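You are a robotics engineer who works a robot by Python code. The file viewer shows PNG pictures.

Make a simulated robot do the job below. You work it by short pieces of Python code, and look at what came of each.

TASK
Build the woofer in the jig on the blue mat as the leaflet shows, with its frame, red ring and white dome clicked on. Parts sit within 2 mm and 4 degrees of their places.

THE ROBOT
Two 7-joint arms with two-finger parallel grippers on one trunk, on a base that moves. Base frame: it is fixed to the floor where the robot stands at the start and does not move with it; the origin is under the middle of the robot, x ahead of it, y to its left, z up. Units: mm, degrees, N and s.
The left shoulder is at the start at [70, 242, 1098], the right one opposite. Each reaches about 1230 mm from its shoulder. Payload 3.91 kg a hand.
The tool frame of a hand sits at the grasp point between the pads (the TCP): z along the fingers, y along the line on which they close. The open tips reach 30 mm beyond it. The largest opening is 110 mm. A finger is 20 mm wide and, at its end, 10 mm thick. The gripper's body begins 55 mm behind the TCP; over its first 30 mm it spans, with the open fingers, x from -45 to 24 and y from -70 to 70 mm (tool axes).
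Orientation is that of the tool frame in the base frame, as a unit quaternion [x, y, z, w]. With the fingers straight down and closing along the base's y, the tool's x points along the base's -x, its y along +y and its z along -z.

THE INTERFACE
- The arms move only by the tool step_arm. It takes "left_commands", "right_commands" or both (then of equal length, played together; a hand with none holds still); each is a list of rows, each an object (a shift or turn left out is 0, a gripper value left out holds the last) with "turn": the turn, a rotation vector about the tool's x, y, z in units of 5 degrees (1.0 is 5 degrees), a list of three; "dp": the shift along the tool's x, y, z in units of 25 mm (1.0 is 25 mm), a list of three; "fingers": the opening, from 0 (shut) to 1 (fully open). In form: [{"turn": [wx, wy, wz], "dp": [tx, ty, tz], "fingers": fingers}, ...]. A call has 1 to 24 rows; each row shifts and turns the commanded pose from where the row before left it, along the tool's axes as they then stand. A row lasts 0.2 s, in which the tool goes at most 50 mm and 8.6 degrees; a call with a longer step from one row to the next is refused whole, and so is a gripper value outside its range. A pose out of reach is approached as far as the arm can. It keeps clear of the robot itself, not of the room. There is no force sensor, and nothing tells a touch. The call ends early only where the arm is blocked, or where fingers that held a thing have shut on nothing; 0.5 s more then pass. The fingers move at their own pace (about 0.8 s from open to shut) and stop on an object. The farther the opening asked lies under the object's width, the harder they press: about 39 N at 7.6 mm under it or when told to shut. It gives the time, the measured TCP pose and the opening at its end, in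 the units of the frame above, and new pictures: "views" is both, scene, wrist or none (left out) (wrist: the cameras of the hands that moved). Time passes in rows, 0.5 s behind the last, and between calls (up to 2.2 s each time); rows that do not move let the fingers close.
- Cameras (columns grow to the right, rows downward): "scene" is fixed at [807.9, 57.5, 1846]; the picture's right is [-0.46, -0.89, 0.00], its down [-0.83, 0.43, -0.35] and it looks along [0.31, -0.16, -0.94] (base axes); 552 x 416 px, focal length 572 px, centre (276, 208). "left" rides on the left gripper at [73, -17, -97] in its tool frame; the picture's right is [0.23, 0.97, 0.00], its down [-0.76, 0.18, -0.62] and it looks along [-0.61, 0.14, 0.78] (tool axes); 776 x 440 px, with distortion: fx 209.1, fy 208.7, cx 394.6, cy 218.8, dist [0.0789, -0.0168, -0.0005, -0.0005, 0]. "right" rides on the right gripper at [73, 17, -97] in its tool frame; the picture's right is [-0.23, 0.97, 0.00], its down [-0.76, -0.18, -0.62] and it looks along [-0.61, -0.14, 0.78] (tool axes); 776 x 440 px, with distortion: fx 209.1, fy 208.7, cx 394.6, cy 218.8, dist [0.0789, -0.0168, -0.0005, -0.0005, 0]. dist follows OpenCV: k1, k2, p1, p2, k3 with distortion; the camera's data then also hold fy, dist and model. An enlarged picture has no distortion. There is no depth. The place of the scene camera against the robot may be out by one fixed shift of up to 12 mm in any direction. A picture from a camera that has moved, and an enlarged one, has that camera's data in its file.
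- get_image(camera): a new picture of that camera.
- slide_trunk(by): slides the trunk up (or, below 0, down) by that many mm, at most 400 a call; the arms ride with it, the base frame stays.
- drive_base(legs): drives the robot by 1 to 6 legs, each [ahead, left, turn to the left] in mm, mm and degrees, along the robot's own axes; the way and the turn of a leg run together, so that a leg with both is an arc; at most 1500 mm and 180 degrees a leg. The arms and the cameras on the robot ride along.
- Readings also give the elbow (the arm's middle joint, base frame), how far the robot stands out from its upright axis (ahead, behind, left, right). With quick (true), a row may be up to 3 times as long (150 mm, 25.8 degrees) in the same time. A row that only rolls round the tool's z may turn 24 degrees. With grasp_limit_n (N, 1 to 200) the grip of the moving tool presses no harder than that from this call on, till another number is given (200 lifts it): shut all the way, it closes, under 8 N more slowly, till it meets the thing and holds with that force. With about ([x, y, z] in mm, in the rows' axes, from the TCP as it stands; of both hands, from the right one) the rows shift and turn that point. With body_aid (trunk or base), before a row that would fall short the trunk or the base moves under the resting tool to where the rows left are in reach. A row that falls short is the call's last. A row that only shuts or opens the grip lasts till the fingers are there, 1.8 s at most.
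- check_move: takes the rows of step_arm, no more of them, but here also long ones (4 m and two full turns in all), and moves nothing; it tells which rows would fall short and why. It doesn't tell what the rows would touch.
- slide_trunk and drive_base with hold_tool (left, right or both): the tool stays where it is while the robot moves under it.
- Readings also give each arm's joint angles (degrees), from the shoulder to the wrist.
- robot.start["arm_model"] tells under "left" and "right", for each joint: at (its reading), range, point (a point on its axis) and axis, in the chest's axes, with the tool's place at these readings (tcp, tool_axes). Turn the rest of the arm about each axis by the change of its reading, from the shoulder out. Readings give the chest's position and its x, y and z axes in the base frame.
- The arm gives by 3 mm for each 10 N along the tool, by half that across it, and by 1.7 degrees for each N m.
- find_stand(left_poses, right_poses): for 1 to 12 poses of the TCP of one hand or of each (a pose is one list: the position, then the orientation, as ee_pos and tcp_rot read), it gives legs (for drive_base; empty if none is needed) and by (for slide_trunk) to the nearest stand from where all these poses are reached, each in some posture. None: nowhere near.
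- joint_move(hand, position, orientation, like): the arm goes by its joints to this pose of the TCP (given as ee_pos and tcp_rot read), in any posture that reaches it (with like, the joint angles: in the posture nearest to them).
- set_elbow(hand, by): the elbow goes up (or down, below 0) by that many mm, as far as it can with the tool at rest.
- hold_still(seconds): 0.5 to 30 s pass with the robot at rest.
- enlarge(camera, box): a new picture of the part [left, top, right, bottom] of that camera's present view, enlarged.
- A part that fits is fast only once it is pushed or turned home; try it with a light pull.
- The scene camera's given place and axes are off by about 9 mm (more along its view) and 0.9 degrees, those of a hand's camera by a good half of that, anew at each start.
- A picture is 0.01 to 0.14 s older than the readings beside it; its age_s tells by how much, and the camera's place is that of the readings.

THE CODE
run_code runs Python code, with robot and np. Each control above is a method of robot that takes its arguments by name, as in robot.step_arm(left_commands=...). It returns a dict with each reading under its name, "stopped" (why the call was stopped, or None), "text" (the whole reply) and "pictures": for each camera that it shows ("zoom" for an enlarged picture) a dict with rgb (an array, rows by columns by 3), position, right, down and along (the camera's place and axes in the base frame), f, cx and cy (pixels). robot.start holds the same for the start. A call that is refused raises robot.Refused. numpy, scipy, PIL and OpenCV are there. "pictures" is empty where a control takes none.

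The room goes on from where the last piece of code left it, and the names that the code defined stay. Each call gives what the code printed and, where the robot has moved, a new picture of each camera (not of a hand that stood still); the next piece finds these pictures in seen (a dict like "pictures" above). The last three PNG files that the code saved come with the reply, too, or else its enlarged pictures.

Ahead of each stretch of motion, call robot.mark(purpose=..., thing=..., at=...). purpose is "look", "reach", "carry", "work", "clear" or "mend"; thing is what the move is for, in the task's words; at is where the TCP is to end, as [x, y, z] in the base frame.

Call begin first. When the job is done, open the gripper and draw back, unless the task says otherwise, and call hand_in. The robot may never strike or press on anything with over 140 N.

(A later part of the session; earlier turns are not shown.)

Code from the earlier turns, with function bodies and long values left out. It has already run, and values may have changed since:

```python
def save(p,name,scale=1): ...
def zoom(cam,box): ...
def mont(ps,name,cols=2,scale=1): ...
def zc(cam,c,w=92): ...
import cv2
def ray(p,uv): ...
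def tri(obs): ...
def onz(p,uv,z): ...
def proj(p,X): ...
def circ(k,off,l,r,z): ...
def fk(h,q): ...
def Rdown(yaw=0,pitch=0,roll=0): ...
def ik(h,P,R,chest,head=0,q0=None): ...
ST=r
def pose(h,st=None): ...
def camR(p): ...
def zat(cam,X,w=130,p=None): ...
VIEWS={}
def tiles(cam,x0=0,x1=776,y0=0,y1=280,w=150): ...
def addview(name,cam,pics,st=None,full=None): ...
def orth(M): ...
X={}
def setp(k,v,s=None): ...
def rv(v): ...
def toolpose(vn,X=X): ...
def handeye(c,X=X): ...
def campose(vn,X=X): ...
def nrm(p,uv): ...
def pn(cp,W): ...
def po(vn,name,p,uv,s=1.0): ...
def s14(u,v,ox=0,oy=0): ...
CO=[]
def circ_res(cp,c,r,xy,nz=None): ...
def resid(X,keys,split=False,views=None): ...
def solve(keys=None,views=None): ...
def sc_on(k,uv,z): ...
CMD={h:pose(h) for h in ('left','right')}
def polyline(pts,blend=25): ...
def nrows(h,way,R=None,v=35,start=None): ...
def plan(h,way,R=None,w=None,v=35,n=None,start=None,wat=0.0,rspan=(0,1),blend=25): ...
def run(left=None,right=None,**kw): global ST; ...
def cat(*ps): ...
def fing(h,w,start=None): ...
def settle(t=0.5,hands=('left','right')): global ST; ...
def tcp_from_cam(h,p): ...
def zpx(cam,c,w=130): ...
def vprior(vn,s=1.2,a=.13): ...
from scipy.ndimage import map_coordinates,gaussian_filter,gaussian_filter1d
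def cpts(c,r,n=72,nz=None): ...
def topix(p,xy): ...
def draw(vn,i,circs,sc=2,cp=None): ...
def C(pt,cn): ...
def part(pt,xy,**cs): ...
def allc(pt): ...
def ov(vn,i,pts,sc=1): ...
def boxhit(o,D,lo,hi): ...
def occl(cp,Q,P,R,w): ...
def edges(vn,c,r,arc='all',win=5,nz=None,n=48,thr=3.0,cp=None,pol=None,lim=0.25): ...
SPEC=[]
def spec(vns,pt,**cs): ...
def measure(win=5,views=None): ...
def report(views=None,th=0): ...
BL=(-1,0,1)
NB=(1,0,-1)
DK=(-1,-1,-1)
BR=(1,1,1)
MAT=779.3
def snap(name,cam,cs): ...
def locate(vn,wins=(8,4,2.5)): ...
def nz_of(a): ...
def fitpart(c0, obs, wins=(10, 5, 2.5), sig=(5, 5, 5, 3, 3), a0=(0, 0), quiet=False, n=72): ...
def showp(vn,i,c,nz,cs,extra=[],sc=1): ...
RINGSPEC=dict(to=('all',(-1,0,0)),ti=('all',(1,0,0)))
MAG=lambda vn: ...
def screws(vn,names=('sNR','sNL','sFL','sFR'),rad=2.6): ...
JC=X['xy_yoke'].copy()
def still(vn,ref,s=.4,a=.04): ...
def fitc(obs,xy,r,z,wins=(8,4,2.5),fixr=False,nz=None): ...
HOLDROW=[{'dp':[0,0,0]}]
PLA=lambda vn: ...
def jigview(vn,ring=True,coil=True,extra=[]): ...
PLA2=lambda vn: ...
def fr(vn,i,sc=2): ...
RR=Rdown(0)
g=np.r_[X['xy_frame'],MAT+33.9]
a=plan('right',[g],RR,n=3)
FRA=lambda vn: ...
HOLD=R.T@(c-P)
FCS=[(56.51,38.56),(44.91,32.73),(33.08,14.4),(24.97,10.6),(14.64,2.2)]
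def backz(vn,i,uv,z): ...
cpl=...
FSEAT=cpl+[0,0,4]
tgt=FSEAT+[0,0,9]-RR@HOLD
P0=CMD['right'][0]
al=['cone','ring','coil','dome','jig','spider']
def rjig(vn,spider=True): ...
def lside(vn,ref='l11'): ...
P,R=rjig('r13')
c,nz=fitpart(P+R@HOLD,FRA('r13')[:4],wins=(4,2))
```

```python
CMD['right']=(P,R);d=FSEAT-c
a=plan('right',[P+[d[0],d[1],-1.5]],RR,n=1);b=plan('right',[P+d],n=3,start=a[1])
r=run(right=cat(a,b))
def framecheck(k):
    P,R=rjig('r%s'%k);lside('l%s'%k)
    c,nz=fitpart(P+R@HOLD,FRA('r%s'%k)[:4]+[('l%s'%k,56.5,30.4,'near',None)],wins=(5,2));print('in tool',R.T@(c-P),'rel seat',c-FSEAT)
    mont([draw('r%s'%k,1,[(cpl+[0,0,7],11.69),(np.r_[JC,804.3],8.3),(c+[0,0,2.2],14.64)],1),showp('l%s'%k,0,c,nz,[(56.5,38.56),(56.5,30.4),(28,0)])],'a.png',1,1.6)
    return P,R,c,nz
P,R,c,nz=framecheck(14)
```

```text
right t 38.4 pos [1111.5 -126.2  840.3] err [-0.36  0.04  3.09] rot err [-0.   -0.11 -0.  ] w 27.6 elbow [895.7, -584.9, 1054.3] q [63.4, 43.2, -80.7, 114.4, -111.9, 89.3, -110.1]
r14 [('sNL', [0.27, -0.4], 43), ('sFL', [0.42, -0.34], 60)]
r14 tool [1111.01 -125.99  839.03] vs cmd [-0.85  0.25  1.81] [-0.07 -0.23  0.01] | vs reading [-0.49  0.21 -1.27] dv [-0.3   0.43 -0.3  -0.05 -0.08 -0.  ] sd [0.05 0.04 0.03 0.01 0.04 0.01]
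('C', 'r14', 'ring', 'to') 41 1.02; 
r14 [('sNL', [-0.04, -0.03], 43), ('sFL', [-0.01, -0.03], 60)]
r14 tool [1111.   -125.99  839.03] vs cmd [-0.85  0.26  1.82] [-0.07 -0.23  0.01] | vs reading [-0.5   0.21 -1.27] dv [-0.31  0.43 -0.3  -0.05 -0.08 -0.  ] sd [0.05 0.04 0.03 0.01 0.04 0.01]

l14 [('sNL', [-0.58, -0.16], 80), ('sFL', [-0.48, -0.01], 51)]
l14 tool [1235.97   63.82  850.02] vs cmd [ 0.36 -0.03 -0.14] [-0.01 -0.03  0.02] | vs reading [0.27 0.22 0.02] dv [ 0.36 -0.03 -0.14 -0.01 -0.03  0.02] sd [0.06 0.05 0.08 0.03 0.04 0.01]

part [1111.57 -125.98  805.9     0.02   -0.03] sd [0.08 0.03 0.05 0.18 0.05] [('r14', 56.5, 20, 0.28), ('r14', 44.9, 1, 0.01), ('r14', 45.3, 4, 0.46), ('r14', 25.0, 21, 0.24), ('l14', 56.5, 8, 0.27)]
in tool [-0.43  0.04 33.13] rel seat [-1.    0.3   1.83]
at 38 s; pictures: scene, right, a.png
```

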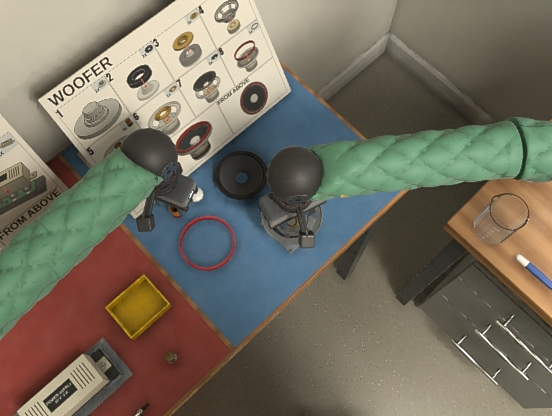

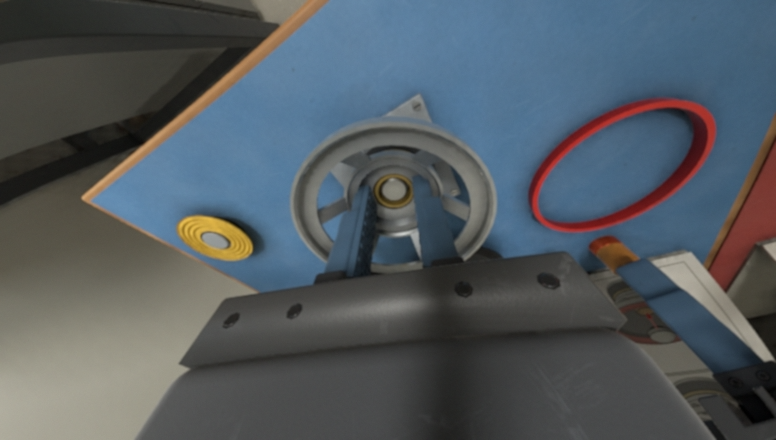

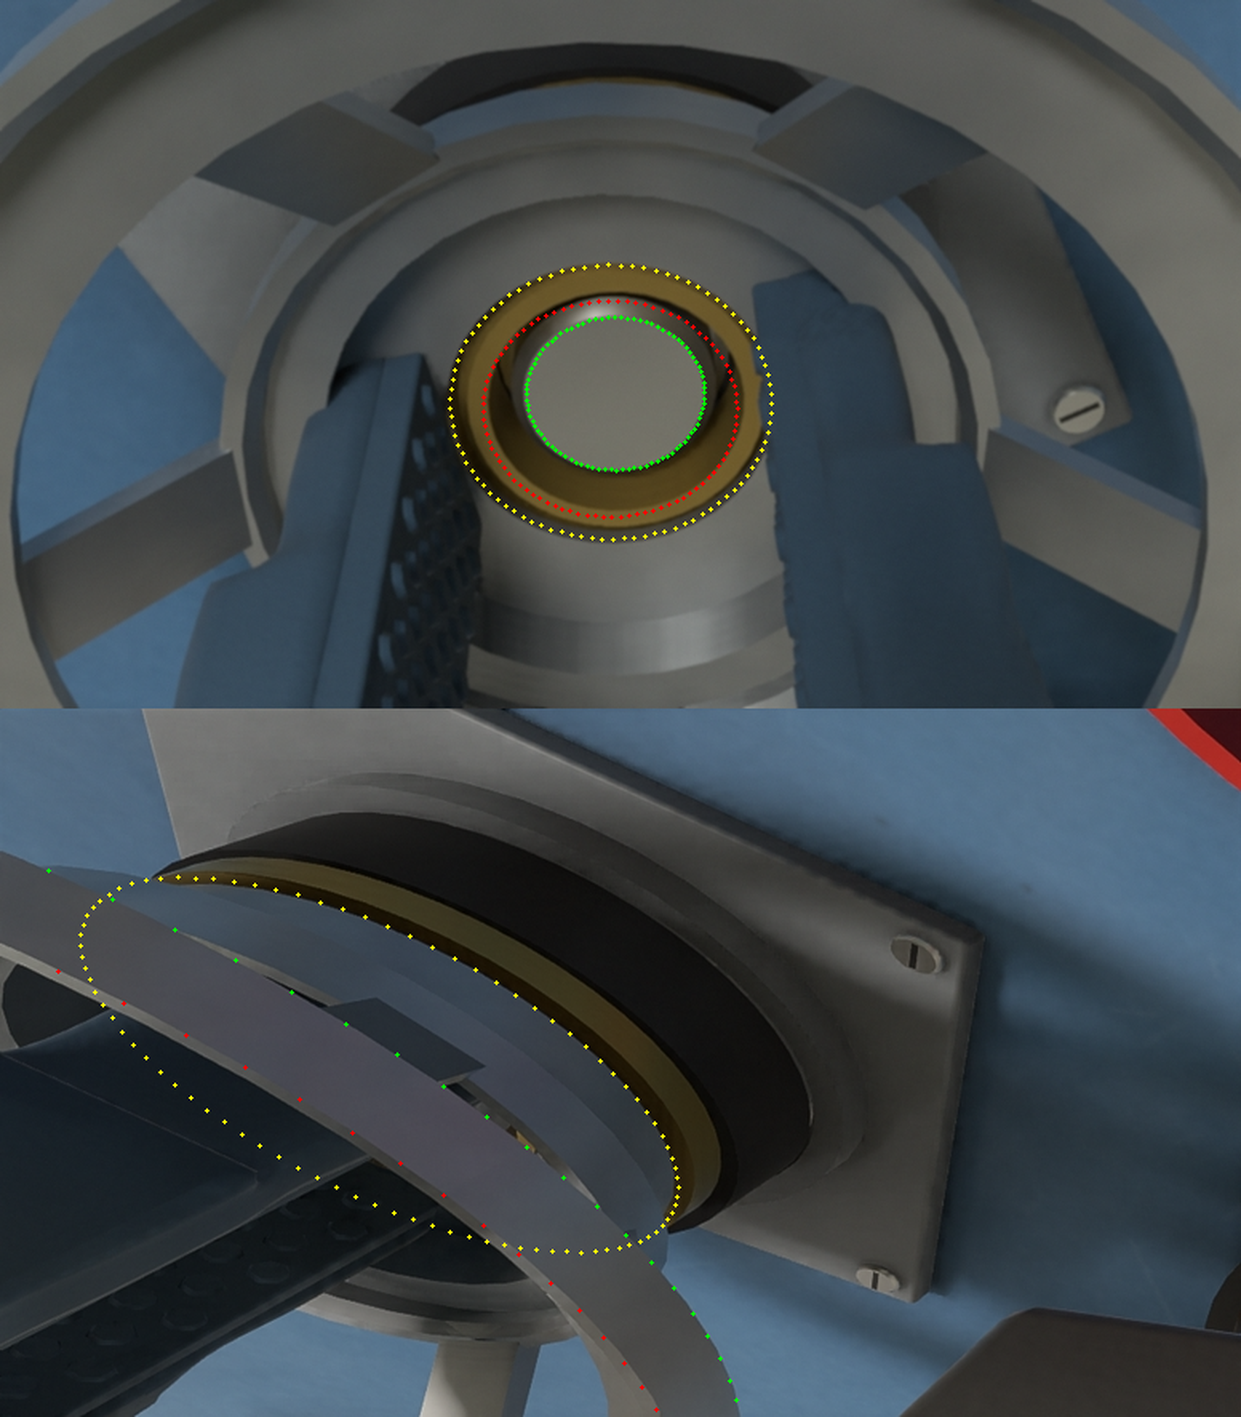

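```python
robot.mark(purpose='work',thing='frame',at=(FSEAT-RR@HOLD).tolist())
P0=CMD['right'][0]
a=plan('right',[P0+[.9,0,-1.5]],n=1);b=plan('right',[P0+[.9,0,-7]],n=4,start=a[1])
r=run(right=cat(a,b,(HOLDROW,b[1])))
P,R,c,nz=framecheck(15)
```

```text
right t 39.7 pos [1112.1 -127.9  837.6] err [-0.66 -1.66  7.39] rot err [-0.   -0.11  0.11] w 27.6 elbow [898.5, -581.6, 1052.2] q [63.3, 43.1, -80.7, 114.0, -111.8, 89.1, -110.5]
r15 [('sNL', [-0.26, -1.12], 42), ('sFL', [-0.47, -1.08], 57)]
r15 tool [1111.44 -126.56  837.85] vs cmd [-1.32 -0.32  7.64] [-0.04 -0.19  0.04] | vs reading [-0.66  1.34  0.25] dv [ 0.04  1.01  0.27  0.03 -0.12 -0.08] sd [0.06 0.05 0.04 0.01 0.06 0.01]
('C', 'r15', 'ring', 'to') 19 0.88; 
r15 [('sNL', [-0.03, -0.01], 42), ('sFL', [-0.02, -0.02], 57)]
r15 tool [1111.42 -126.6   837.88] vs cmd [-1.34 -0.35  7.67] [-0.02 -0.19  0.05] | vs reading [-0.68  1.3   0.28] dv [ 0.02  0.98  0.3   0.04 -0.12 -0.08] sd [0.05 0.04 0.03 0.01 0.04 0.01]

l15 [('sNL', [0.06, -0.35], 76), ('sFL', [0.09, -0.2], 47)]
l15 tool [1235.46   64.28  850.18] vs cmd [-0.15  0.43  0.03] [-0.02 -0.03  0.01] | vs reading [0.16 0.28 0.18] dv [-0.15  0.43  0.03 -0.02 -0.03  0.01] sd [0.06 0.05 0.08 0.03 0.04 0.01]
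('P', 'l15', 'sFL') 2 0.82; 
part [1111.96 -126.58  804.76   -0.02   -0.03] sd [0.11 0.04 0.05 0.25 0.06] [('r15', 56.5, 20, 0.28), ('r15', 44.9, 1, 0.02), ('r15', 45.3, 4, 0.45), ('r15', 25.0, 21, 0.23), ('l15', 56.5, 7, 0.54)]
in tool [-0.44  0.03 33.13] rel seat [-0.6  -0.3   0.69]
at 40 s; pictures: scene, a.png
```

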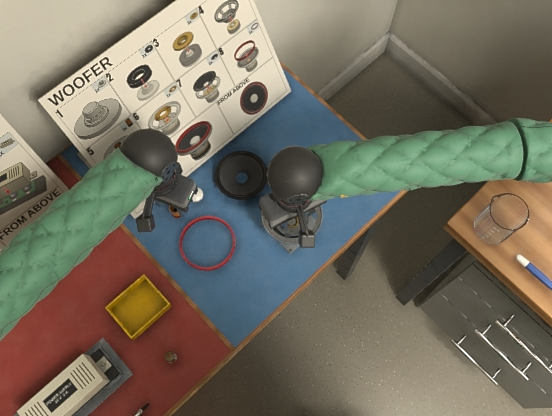

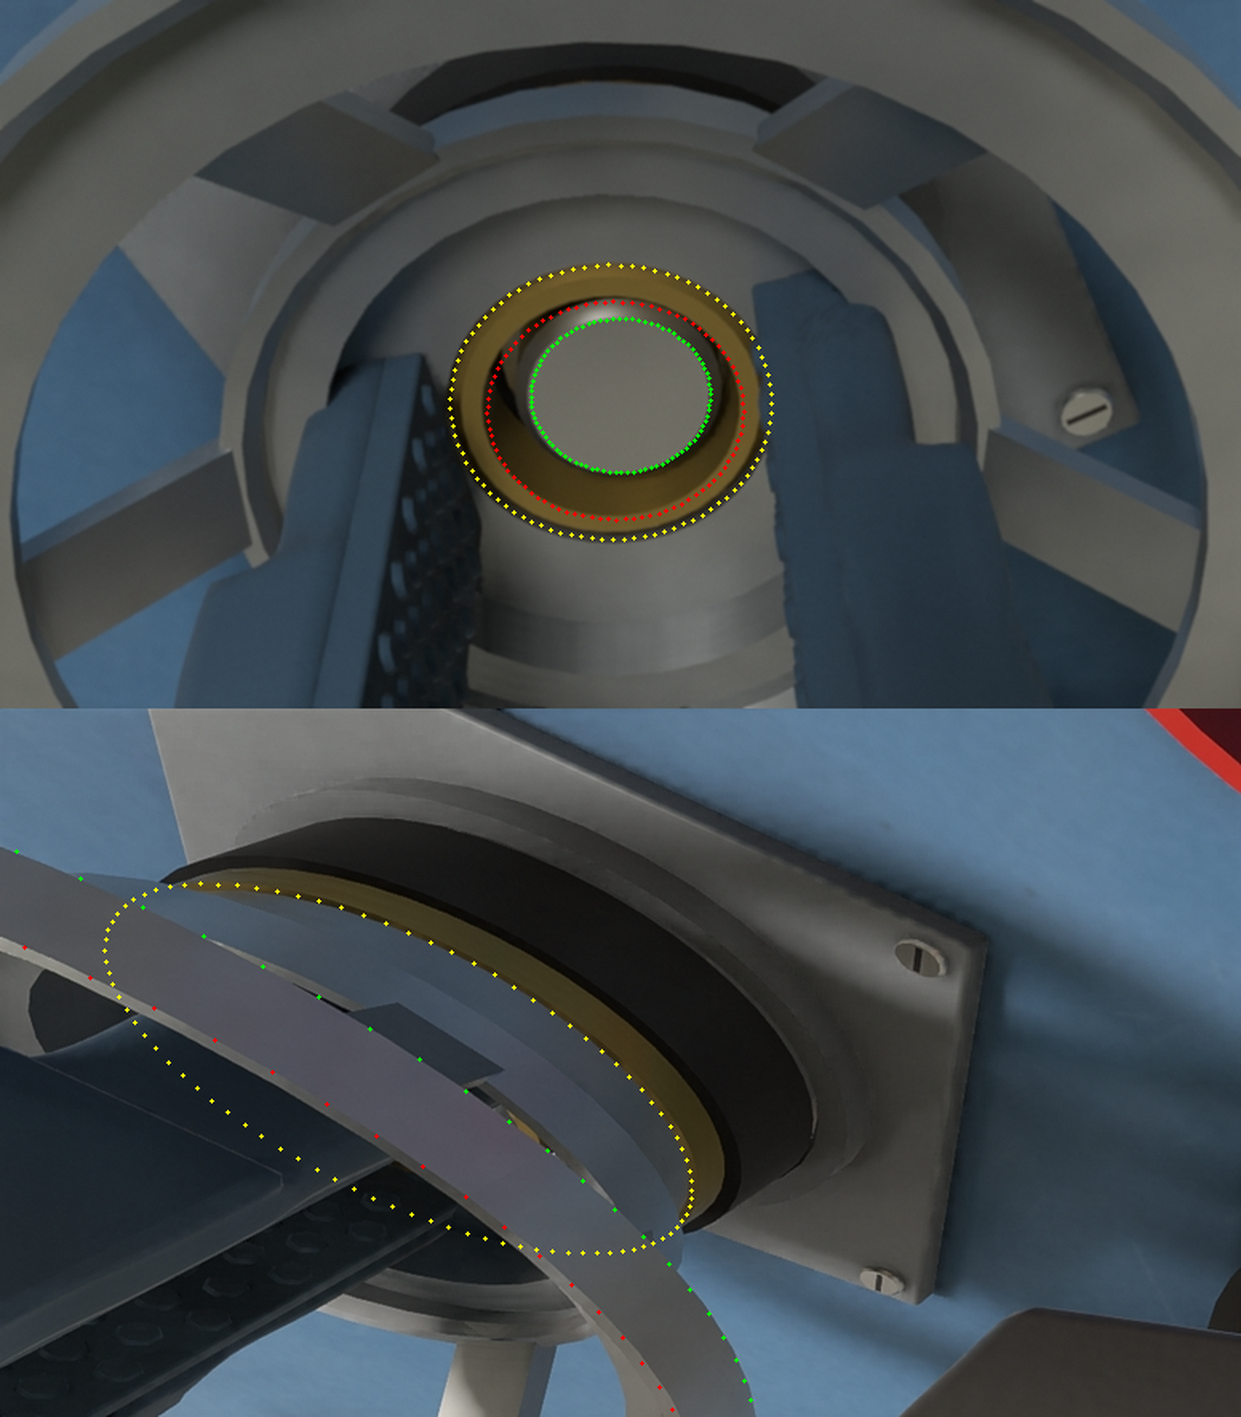

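```python
def unroll(vn,c,r,z0,z1,a0,a1,res=20,gain=1.0):
    v=VIEWS[vn];cp=campose(vn);A=np.radians(np.linspace(a0,a1,1200));Z=np.arange(z1,z0,-1/res)
    AA,ZZ=np.meshgrid(A,Z);W=np.c_[c[0]+r*np.cos(AA).ravel(),c[1]+r*np.sin(AA).ravel(),ZZ.ravel()];xy=pn(cp,W);out=np.zeros((len(W),3))
    for p in sorted(v['pics'],key=lambda p:p['f']):
        u=topix(p,xy)-.5;H,Wd=p['rgb'].shape[:2];m=(u[:,0]>0)&(u[:,1]>0)&(u[:,0]<Wd-1)&(u[:,1]<H-1)
        for k in range(3): out[m,k]=map_coordinates(p['rgb'][...,k].astype(float),[u[m,1],u[m,0]],order=1)
    im=np.clip(out*gain,0,255).astype(np.uint8).reshape(*AA.shape,3).copy()
    for z in range(int(np.ceil(z0)),int(z1)+1):
        y=int((z1-z)*res)
        for x in (0,400,800,1170): cv2.line(im,(x,y),(x+(24 if z%2==0 else 12),y),(255,255,255),1)
        if z%2==0: cv2.putText(im,str(z),(28,y+4),0,.45,(255,255,255),1)
    return {'rgb':im}
mont([unroll('l14',[1111.7,-126],28,796,811,10,135,gain=1.6),unroll('l15',c,28,796,811,10,135,gain=1.6)],'a.png',1)
```

```text
at 40 s; pictures: a.png
```

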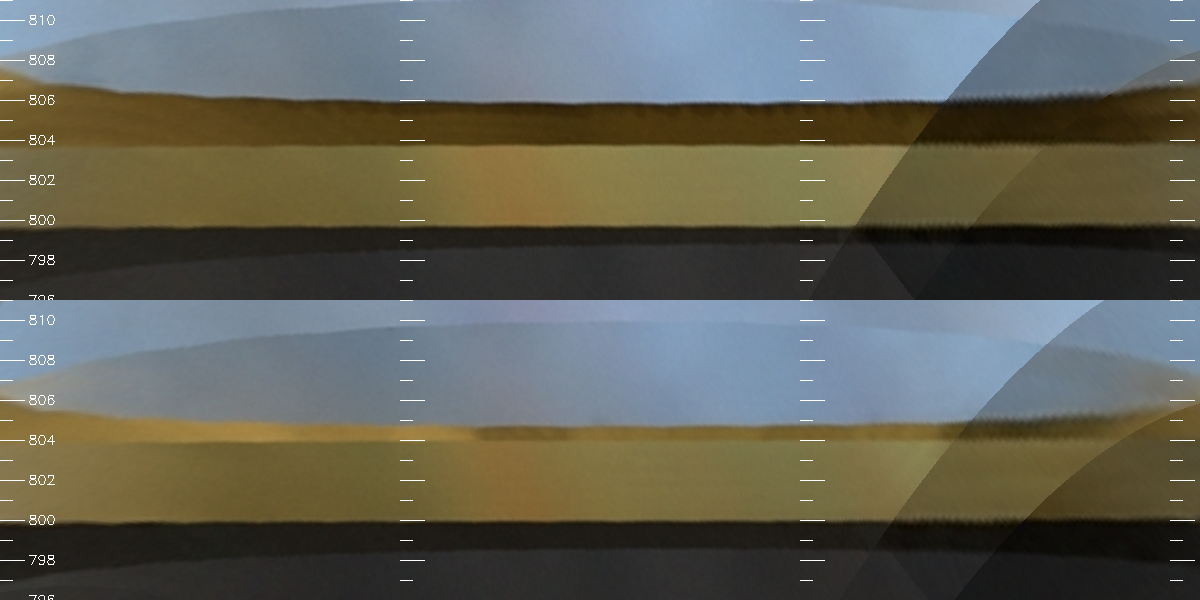

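```python
P0=CMD['right'][0]
b=plan('right',[P0+[0,.3,-4]],n=2)
r=run(right=b)
P,R,c,nz=framecheck(16)
mont([unroll('l16',c,28,796,811,10,135,gain=1.6)],'a.png',1)
```

```text
right t 40.4 pos [1112.2 -127.9  837.6] err [-0.56 -1.96 11.39] rot err [-0.   -0.11  0.11] w 27.8 elbow [898.3, -582.9, 1051.5] q [63.3, 43.0, -80.8, 113.8, -111.9, 89.2, -110.5]
r16 [('sNL', [-0.31, -1.16], 43), ('sFL', [-0.46, -1.11], 58)]
r16 tool [1111.58 -126.47  837.83] vs cmd [-1.18 -0.52 11.61] [-0.1  -0.18  0.06] | vs reading [-0.62  1.43  0.23] dv [ 0.12  1.09  0.22 -0.01 -0.1  -0.07] sd [0.05 0.05 0.04 0.01 0.05 0.01]
('C', 'r16', 'ring', 'to') 25 0.82; 
r16 [('sNL', [-0.04, -0.02], 43), ('sFL', [-0.01, -0.02], 59)]
r16 tool [1111.57 -126.48  837.84] vs cmd [-1.19 -0.54 11.63] [-0.09 -0.18  0.06] | vs reading [-0.63  1.42  0.24] dv [ 0.11  1.07  0.24 -0.01 -0.1  -0.07] sd [0.05 0.04 0.03 0.01 0.04 0.01]

l16 [('sNL', [0.02, 0.12], 77), ('sFL', [0.04, 0.27], 40)]
l16 tool [1235.55   63.79  850.25] vs cmd [-0.06 -0.06  0.1 ] [-0.01 -0.03  0.01] | vs reading [0.15 0.29 0.15] dv [-0.06 -0.06  0.1  -0.01 -0.03  0.01] sd [0.06 0.05 0.08 0.03 0.04 0.01]

part [1112.09 -126.55  804.74   -0.02    0.03] sd [0.1  0.03 0.05 0.22 0.05] [('r16', 56.5, 20, 0.3), ('r16', 44.9, 1, 0.12), ('r16', 45.3, 4, 0.52), ('r16', 25.0, 22, 0.33), ('l16', 56.5, 7, 0.44)]
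in tool [-0.41 -0.02 33.1 ] rel seat [-0.48 -0.27  0.67]
at 40 s; pictures: scene, a.png
```

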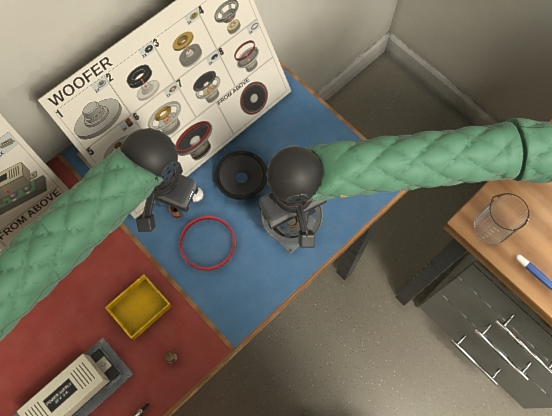

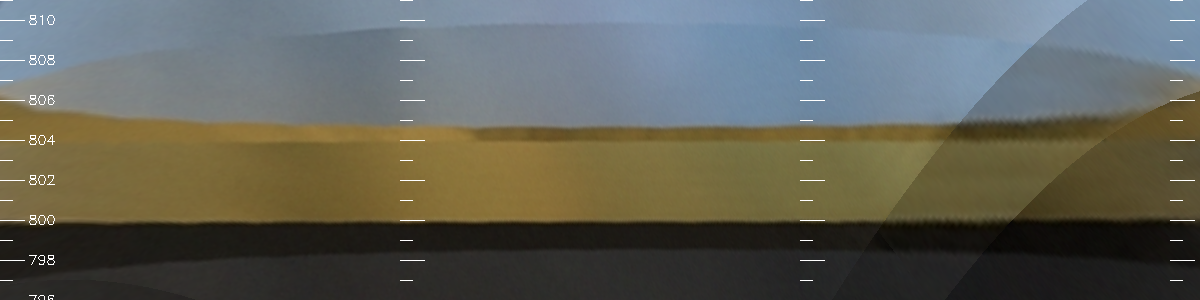

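```python
z0=ST['right_ee_pos'][2]
for i in range(4):
    r=run(right=plan('right',[CMD['right'][0]+[-.1,0,3.6]],n=1))
    if ST['right_ee_pos'][2]>z0+1.3 or r['stopped']: break
P,R,c,nz=framecheck(17)
mont([unroll('l17',c,28,782,811,10,135,gain=1.6)],'b.png',1)
```

```text
right t 40.9 pos [1112.3 -127.8  837.6] err [-0.36 -1.86  7.79] rot err [-0.   -0.11  0.11] w 27.9 elbow [896.2, -582.7, 1054.2] q [63.4, 43.0, -80.8, 113.9, -111.8, 89.2, -110.4]
right t 41.5 pos [1112.4 -127.8  837.7] err [-0.16 -1.86  4.29] rot err [-0.   -0.11  0.11] w 27.9 elbow [895.2, -579.3, 1051.7] q [63.4, 43.1, -80.7, 114.0, -111.8, 89.2, -110.3]
right t 41.9 pos [1112.4 -127.9  837.7] err [-0.06 -1.96  0.69] rot err [-0.   -0.11  0.11] w 27.9 elbow [896.8, -583.2, 1052.4] q [63.4, 43.1, -80.7, 114.1, -111.8, 89.2, -110.3]
right t 42.6 pos [1111.6 -128.7  840.5] err [-0.76 -2.76 -0.11] rot err [-0.   -0.11 -0.  ] w 28.0 elbow [896.2, -587.3, 1054.5] q [63.5, 43.2, -80.7, 114.4, -111.8, 89.4, -110.1]
r17 [('sNL', [-0.42, -1.04], 41), ('sFL', [-0.78, -1.08], 63)]
r17 tool [1112.14 -126.84  839.82] vs cmd [-0.21 -0.9  -0.79] [-0.07 -0.19 -0.  ] | vs reading [ 0.54  1.86 -0.68] dv [ 0.16  1.04  0.78 -0.08 -0.06 -0.04] sd [0.06 0.05 0.05 0.01 0.05 0.01]

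r17 [('sNL', [-0.03, -0.01], 41), ('sFL', [-0.02, -0.01], 64)]
r17 tool [1112.13 -126.87  839.84] vs cmd [-0.22 -0.93 -0.77] [-0.06 -0.19  0.01] | vs reading [ 0.53  1.83 -0.66] dv [ 0.15  1.    0.8  -0.07 -0.06 -0.04] sd [0.05 0.04 0.03 0.01 0.04 0.01]

l17 [('sNL', [-0.78, 0.16], 79), ('sFL', [-0.72, 0.24], 49)]
l17 tool [1236.25   63.7   850.16] vs cmd [ 0.64 -0.15  0.01] [-0.   -0.03  0.02] | vs reading [ 0.35  0.2  -0.14] dv [ 0.64 -0.15  0.01 -0.   -0.03  0.02] sd [0.06 0.05 0.08 0.03 0.04 0.02]

part [1112.64 -126.9   806.74   -0.01    0.11] sd [0.08 0.03 0.05 0.18 0.05] [('r17', 56.5, 20, 0.31), ('r17', 44.9, 1, 0.02), ('r17', 45.3, 6, 0.42), ('r17', 25.0, 22, 0.35), ('l17', 56.5, 7, 0.23)]
in tool [-0.4 -0.  33.1] rel seat [ 0.07 -0.62  2.67]
at 43 s; pictures: scene, a.png, b.png
```

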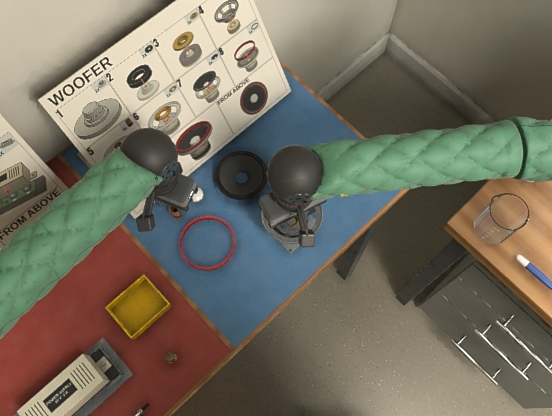

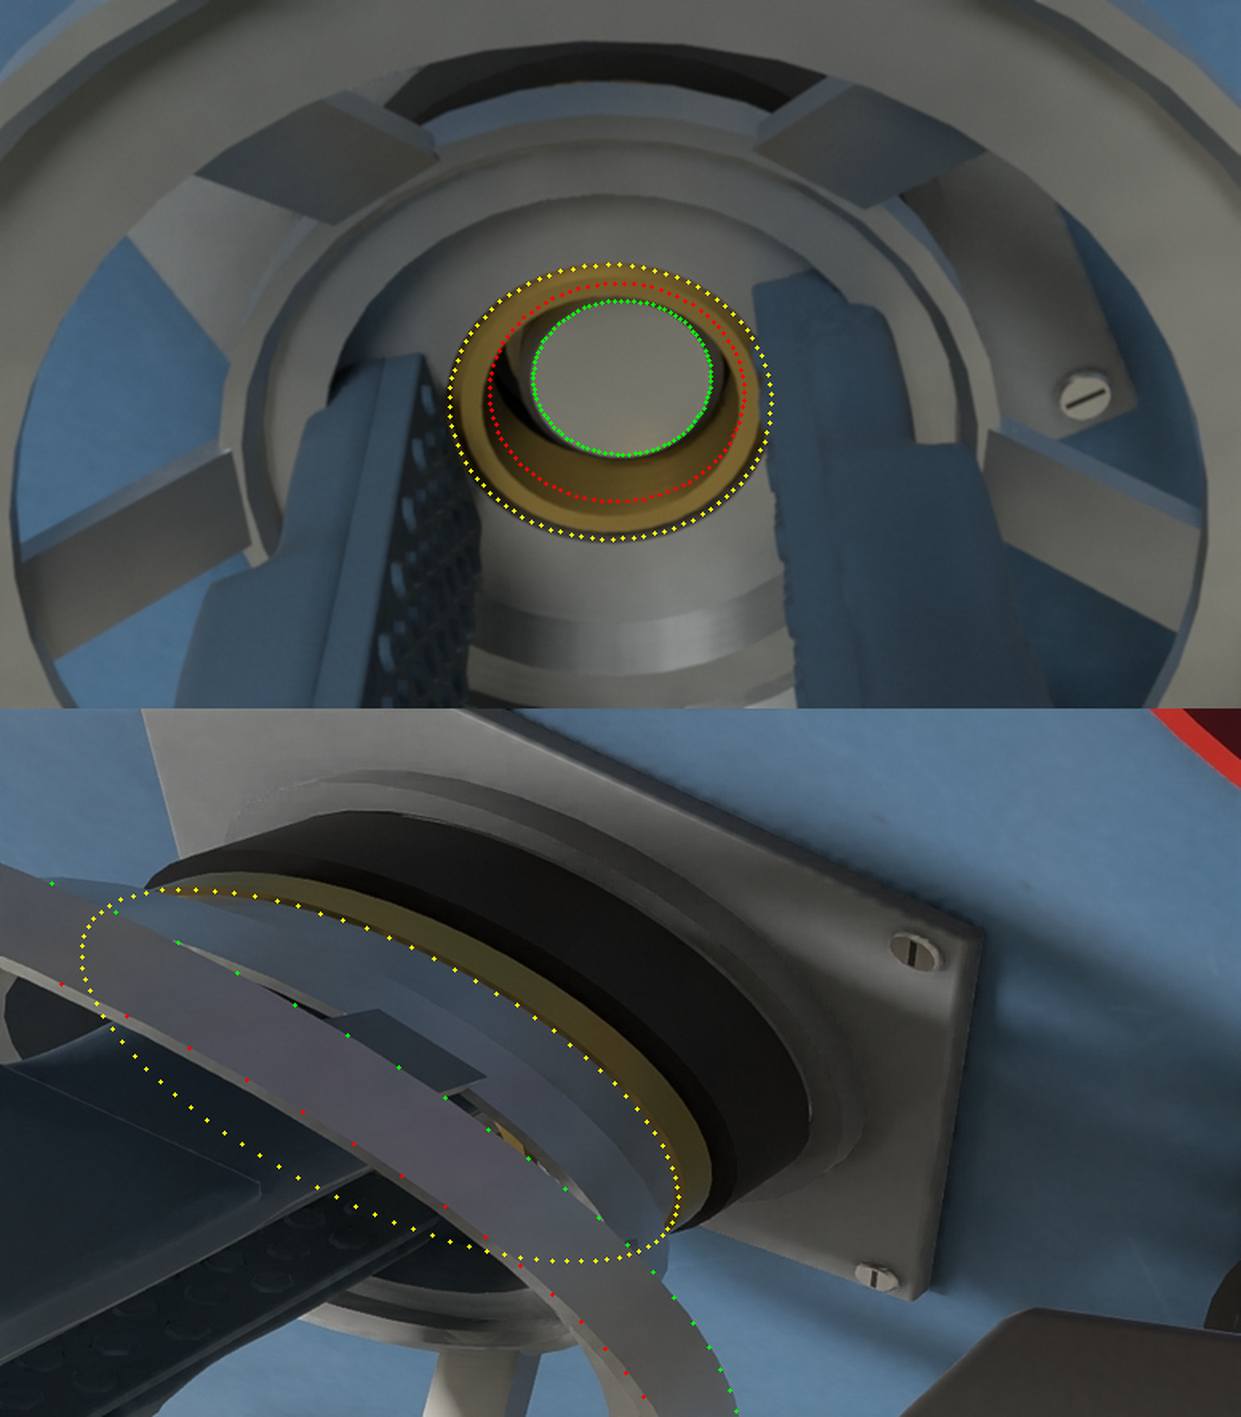

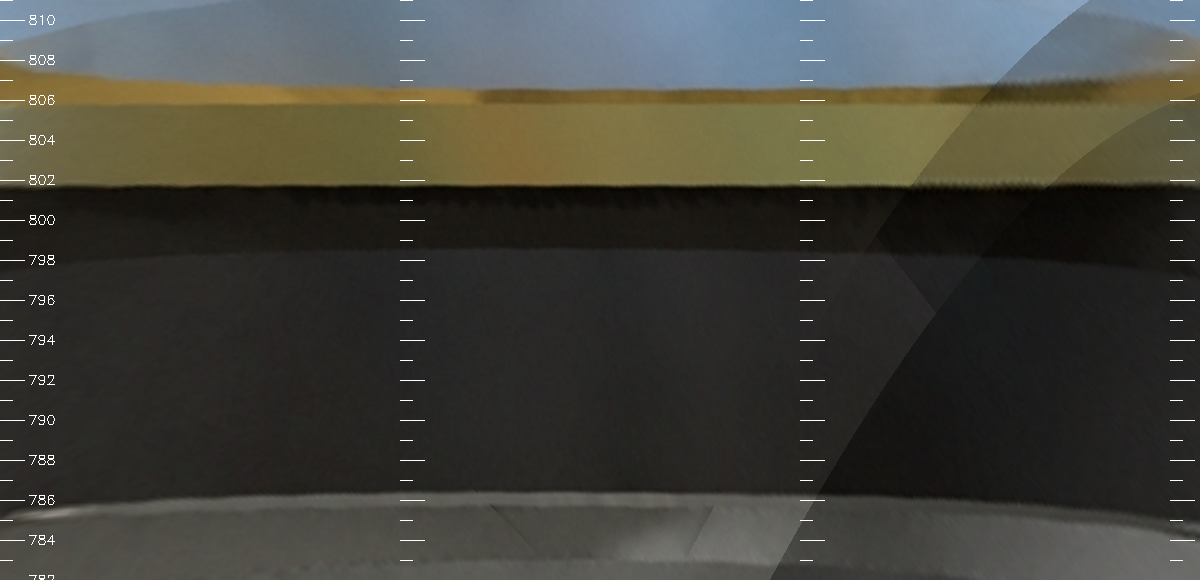

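```python
JC=X['xy_yoke'].copy()
P0=CMD['right'][0];d=JC-c[:2]
a=plan('right',[P0+[d[0],d[1],-.7]],n=1);b=plan('right',[P0+[d[0],d[1],-3.5]],n=2,start=a[1])
r=run(right=cat(a,b))
P,R,c,nz=framecheck(18);print('frame vs pole',c[:2]-JC)
```

```text
right t 43.6 pos [1110.9 -126.5  837.5] err [-1.34 -1.62  0.39] rot err [-0.   -0.11 -0.  ] w 28.0 elbow [897.0, -581.9, 1053.1] q [63.4, 43.1, -80.8, 114.4, -112.0, 89.3, -109.9]
r18 [('sNL', [-0.46, -0.55], 41), ('sFL', [-0.71, -0.53], 62)]
r18 tool [1110.84 -125.18  837.94] vs cmd [-1.4  -0.3   0.83] [-0.08 -0.24 -0.  ] | vs reading [-0.06  1.32  0.44] dv [ 0.18  0.53  0.46 -0.09 -0.16 -0.06] sd [0.05 0.04 0.03 0.01 0.04 0.01]

r18 [('sNL', [-0.04, -0.04], 41), ('sFL', [-0.01, -0.02], 62)]
r18 tool [1110.84 -125.18  837.94] vs cmd [-1.4  -0.3   0.83] [-0.08 -0.24 -0.  ] | vs reading [-0.06  1.32  0.44] dv [ 0.18  0.53  0.46 -0.09 -0.16 -0.06] sd [0.05 0.04 0.03 0.01 0.04 0.01]

l18 [('sNL', [-0.43, 0.26], 81), ('sFL', [-0.41, 0.38], 45)]
l18 tool [1235.97   63.65  850.24] vs cmd [ 0.36 -0.2   0.08] [-0.01 -0.03  0.01] | vs reading [0.27 0.25 0.14] dv [ 0.36 -0.2   0.08 -0.01 -0.03  0.01] sd [0.06 0.05 0.08 0.03 0.04 0.01]

part [1111.38 -125.2   804.86   -0.1     0.05] sd [0.09 0.03 0.05 0.2  0.05] [('r18', 56.5, 20, 0.26), ('r18', 44.9, 2, 0.31), ('r18', 45.3, 5, 0.48), ('r18', 25.0, 22, 0.32), ('l18', 56.5, 8, 0.23)]
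in tool [-0.4   0.02 33.08] rel seat [-1.19  1.08  0.79]
frame vs pole [-1.15  0.64]
at 44 s; pictures: scene, a.png
```

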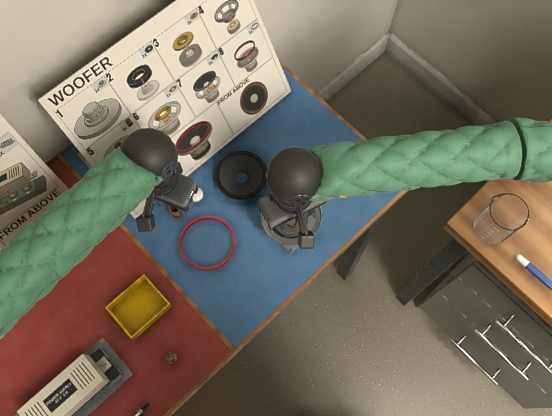

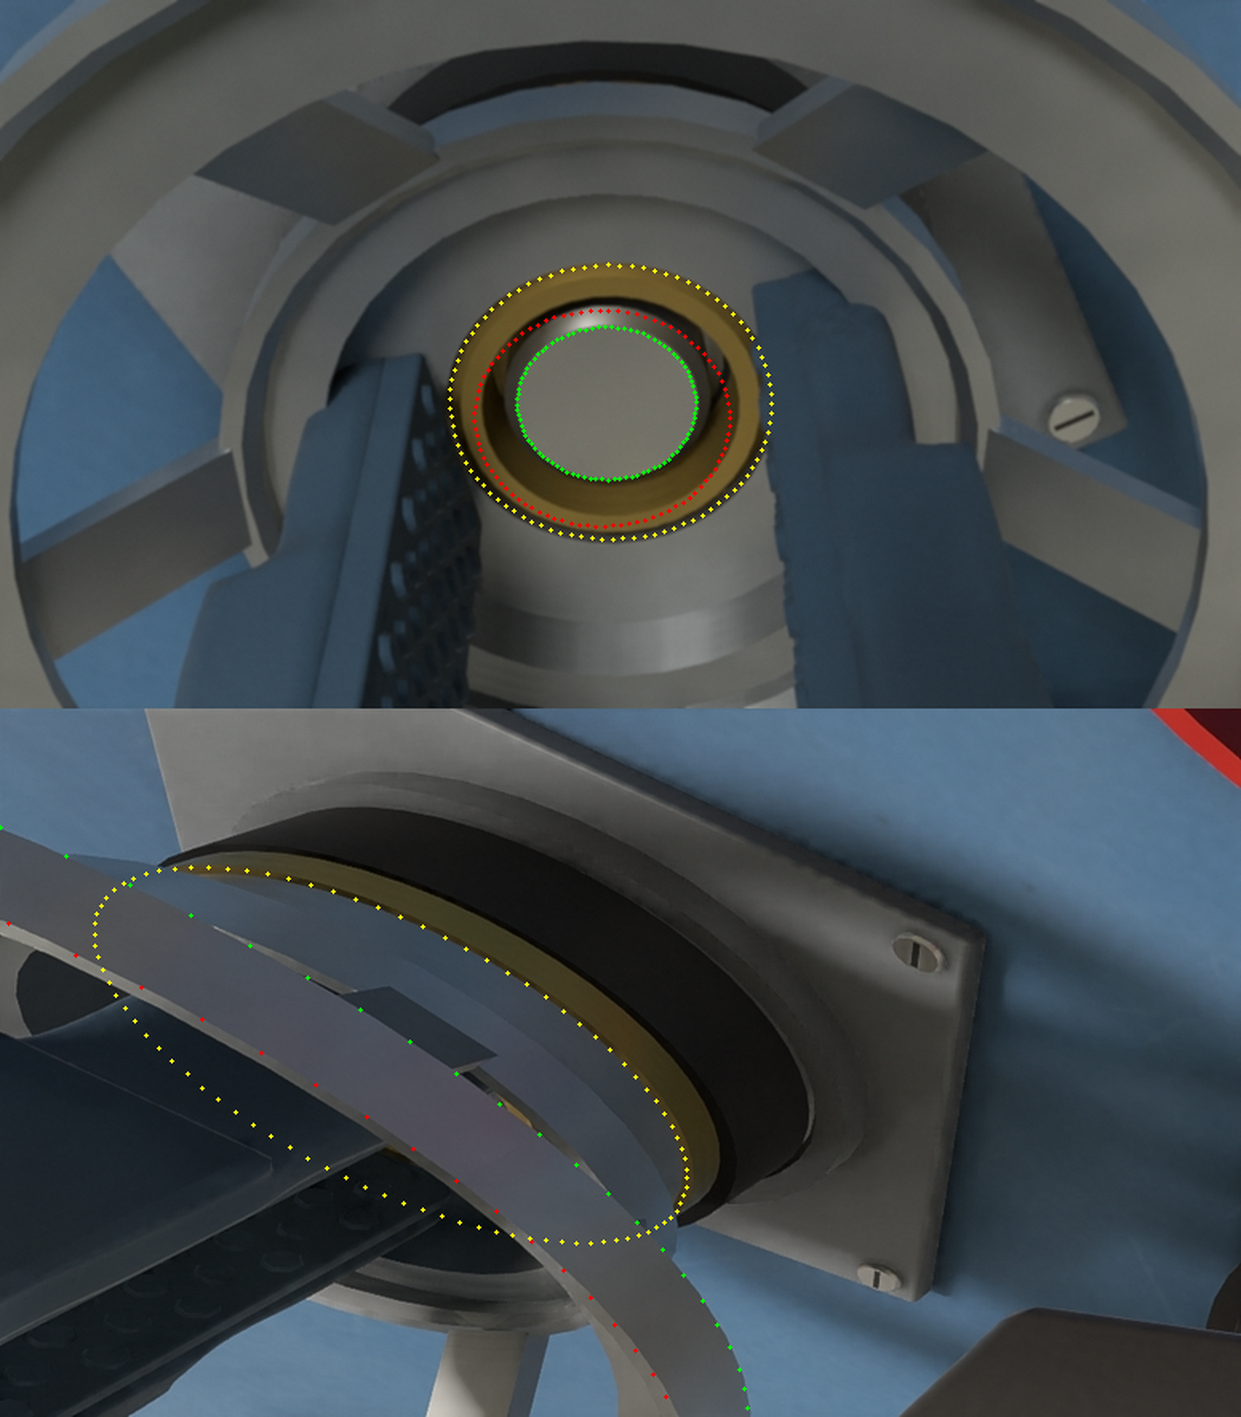

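```python
P0=CMD['right'][0]
r=run(right=plan('right',[P0+[1.1,-.55,0]],n=1))
P,R,c,nz=framecheck(19);print('frame vs pole',c[:2]-JC)
```

```text
right t 44.7 pos [1111.2 -126.9  837.6] err [-2.14 -1.47  0.49] rot err [-0.   -0.11 -0.  ] w 28.0 elbow [897.3, -582.4, 1051.0] q [63.4, 43.1, -80.8, 114.4, -112.0, 89.3, -110.0]
r19 [('sNL', [-0.52, -0.54], 42), ('sFL', [-0.77, -0.53], 62)]
r19 tool [1111.17 -125.63  838.05] vs cmd [-2.17 -0.2   0.94] [-0.07 -0.21  0.  ] | vs reading [-0.03  1.27  0.45] dv [ 0.24  0.52  0.49 -0.08 -0.14 -0.06] sd [0.05 0.04 0.03 0.01 0.04 0.01]

r19 [('sNL', [-0.04, -0.04], 42), ('sFL', [-0.01, -0.03], 63)]
r19 tool [1111.17 -125.63  838.05] vs cmd [-2.17 -0.2   0.93] [-0.07 -0.21  0.  ] | vs reading [-0.03  1.27  0.45] dv [ 0.24  0.52  0.49 -0.08 -0.14 -0.06] sd [0.05 0.04 0.03 0.01 0.04 0.01]

l19 [('sNL', [-0.47, 0.12], 75), ('sFL', [-0.42, 0.26], 45)]
l19 tool [1235.96   63.69  850.16] vs cmd [ 0.35 -0.16  0.01] [-0.01 -0.03  0.01] | vs reading [0.26 0.19 0.06] dv [ 0.35 -0.16  0.01 -0.01 -0.03  0.01] sd [0.06 0.05 0.08 0.03 0.04 0.01]

part [1111.69 -125.65  804.97   -0.06    0.03] sd [0.09 0.03 0.05 0.21 0.05] [('r19', 56.5, 20, 0.25), ('r19', 44.9, 1, 0.24), ('r19', 45.3, 5, 0.47), ('r19', 25.0, 21, 0.32), ('l19', 56.5, 7, 0.26)]
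in tool [-0.39  0.02 33.08] rel seat [-0.88  0.63  0.9 ]
frame vs pole [-0.84  0.19]
at 45 s; pictures: scene, a.png
```

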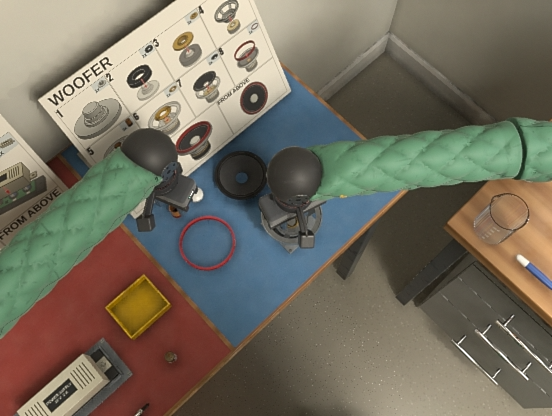

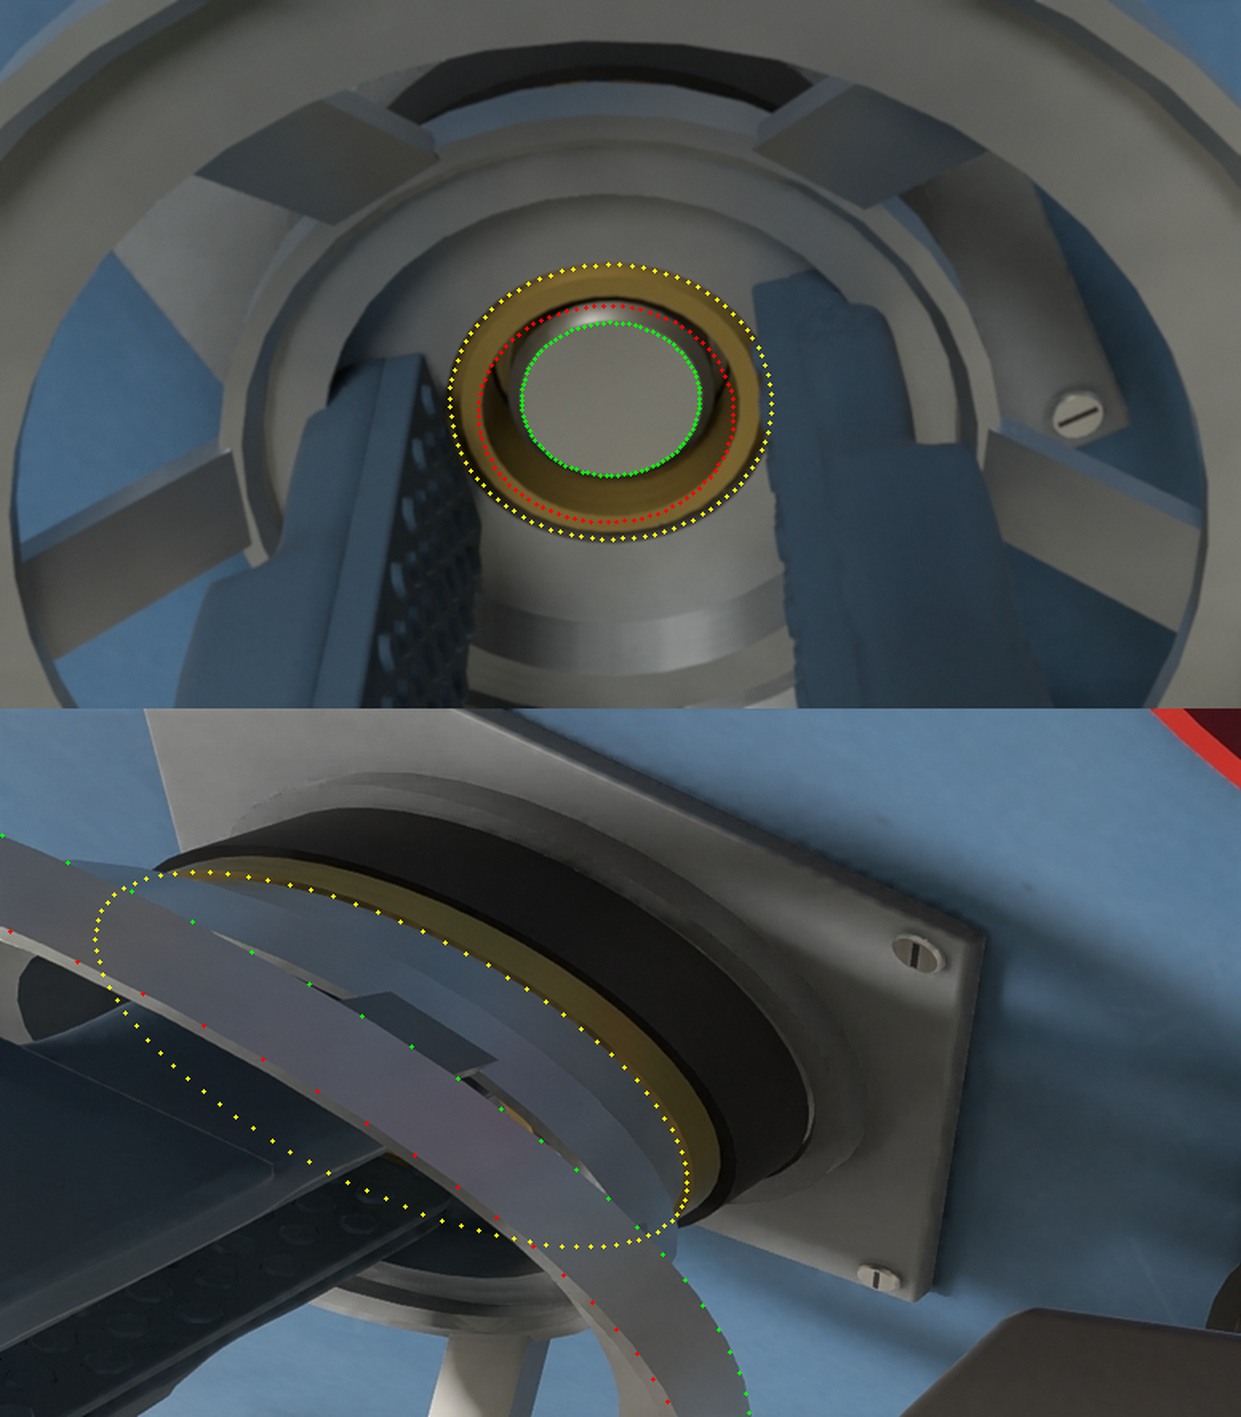

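```python
P0=CMD['right'][0]
r=run(right=plan('right',[P0+[.75,-.1,0]],n=1))
P,R,c,nz=framecheck(20);print('frame vs pole',c[:2]-JC)
flat=(3,3,.02,.02,.02)
ch_,_=fitpart(np.r_[c[:2],807.1],[('r20',11.69,0,'all',BR)],wins=(5,3),sig=flat)
cp_,_=fitpart(np.r_[JC,804.2],[('r20',8.4,0,'far',DK)],wins=(5,3),sig=flat)
```

```text
right t 45.2 pos [1112.4 -125.7  837.6] err [-1.69 -0.17  0.49] rot err [-0.   -0.11 -0.  ] w 28.0 elbow [898.2, -581.1, 1053.1] q [63.5, 43.0, -80.7, 114.1, -111.9, 89.3, -110.1]
r20 [('sNL', [1.07, -0.04], 45), ('sFL', [0.82, -0.05], 57)]
r20 tool [1111.62 -125.64  837.97] vs cmd [-2.47 -0.12  0.86] [-0.07 -0.2   0.01] | vs reading [-0.78  0.06  0.37] dv [-1.28 -0.    0.5  -0.04 -0.09 -0.04] sd [0.06 0.05 0.05 0.01 0.05 0.02]
('C', 'r20', 'ring', 'to') 32 2.91; 
r20 [('sNL', [-0.02, -0.04], 45), ('sFL', [0.01, -0.03], 58)]
r20 tool [1111.59 -125.64  837.98] vs cmd [-2.51 -0.11  0.86] [-0.08 -0.21  0.  ] | vs reading [-0.81  0.06  0.38] dv [-1.32  0.    0.5  -0.05 -0.1  -0.04] sd [0.05 0.04 0.03 0.01 0.04 0.01]

l20 [('sNL', [-0.56, 0.09], 78), ('sFL', [-0.48, 0.21], 46)]
l20 tool [1236.     63.7   850.15] vs cmd [ 0.39 -0.15 -0.  ] [ 0.   -0.03  0.02] | vs reading [0.2  0.2  0.15] dv [ 0.39 -0.15 -0.    0.   -0.03  0.02] sd [0.06 0.05 0.08 0.03 0.04 0.02]

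part [1112.1  -125.66  804.89   -0.01    0.05] sd [0.09 0.03 0.05 0.22 0.05] [('r20', 56.5, 20, 0.3), ('r20', 44.9, 1, 0.02), ('r20', 45.3, 6, 0.48), ('r20', 25.0, 22, 0.29), ('l20', 56.5, 7, 0.24)]
in tool [-0.39  0.03 33.09] rel seat [-0.47  0.62  0.83]
frame vs pole [-0.43  0.18]
part [1112.19 -125.69  807.1    -0.      0.  ] sd [0.04 0.03 0.02 0.02 0.02] [('r20', 11.7, 65, 0.29)]
part [1112.6  -125.81  804.2     0.     -0.  ] sd [0.04 0.05 0.02 0.02 0.02] [('r20', 8.4, 32, 0.23)]
at 45 s; pictures: scene, a.png
```

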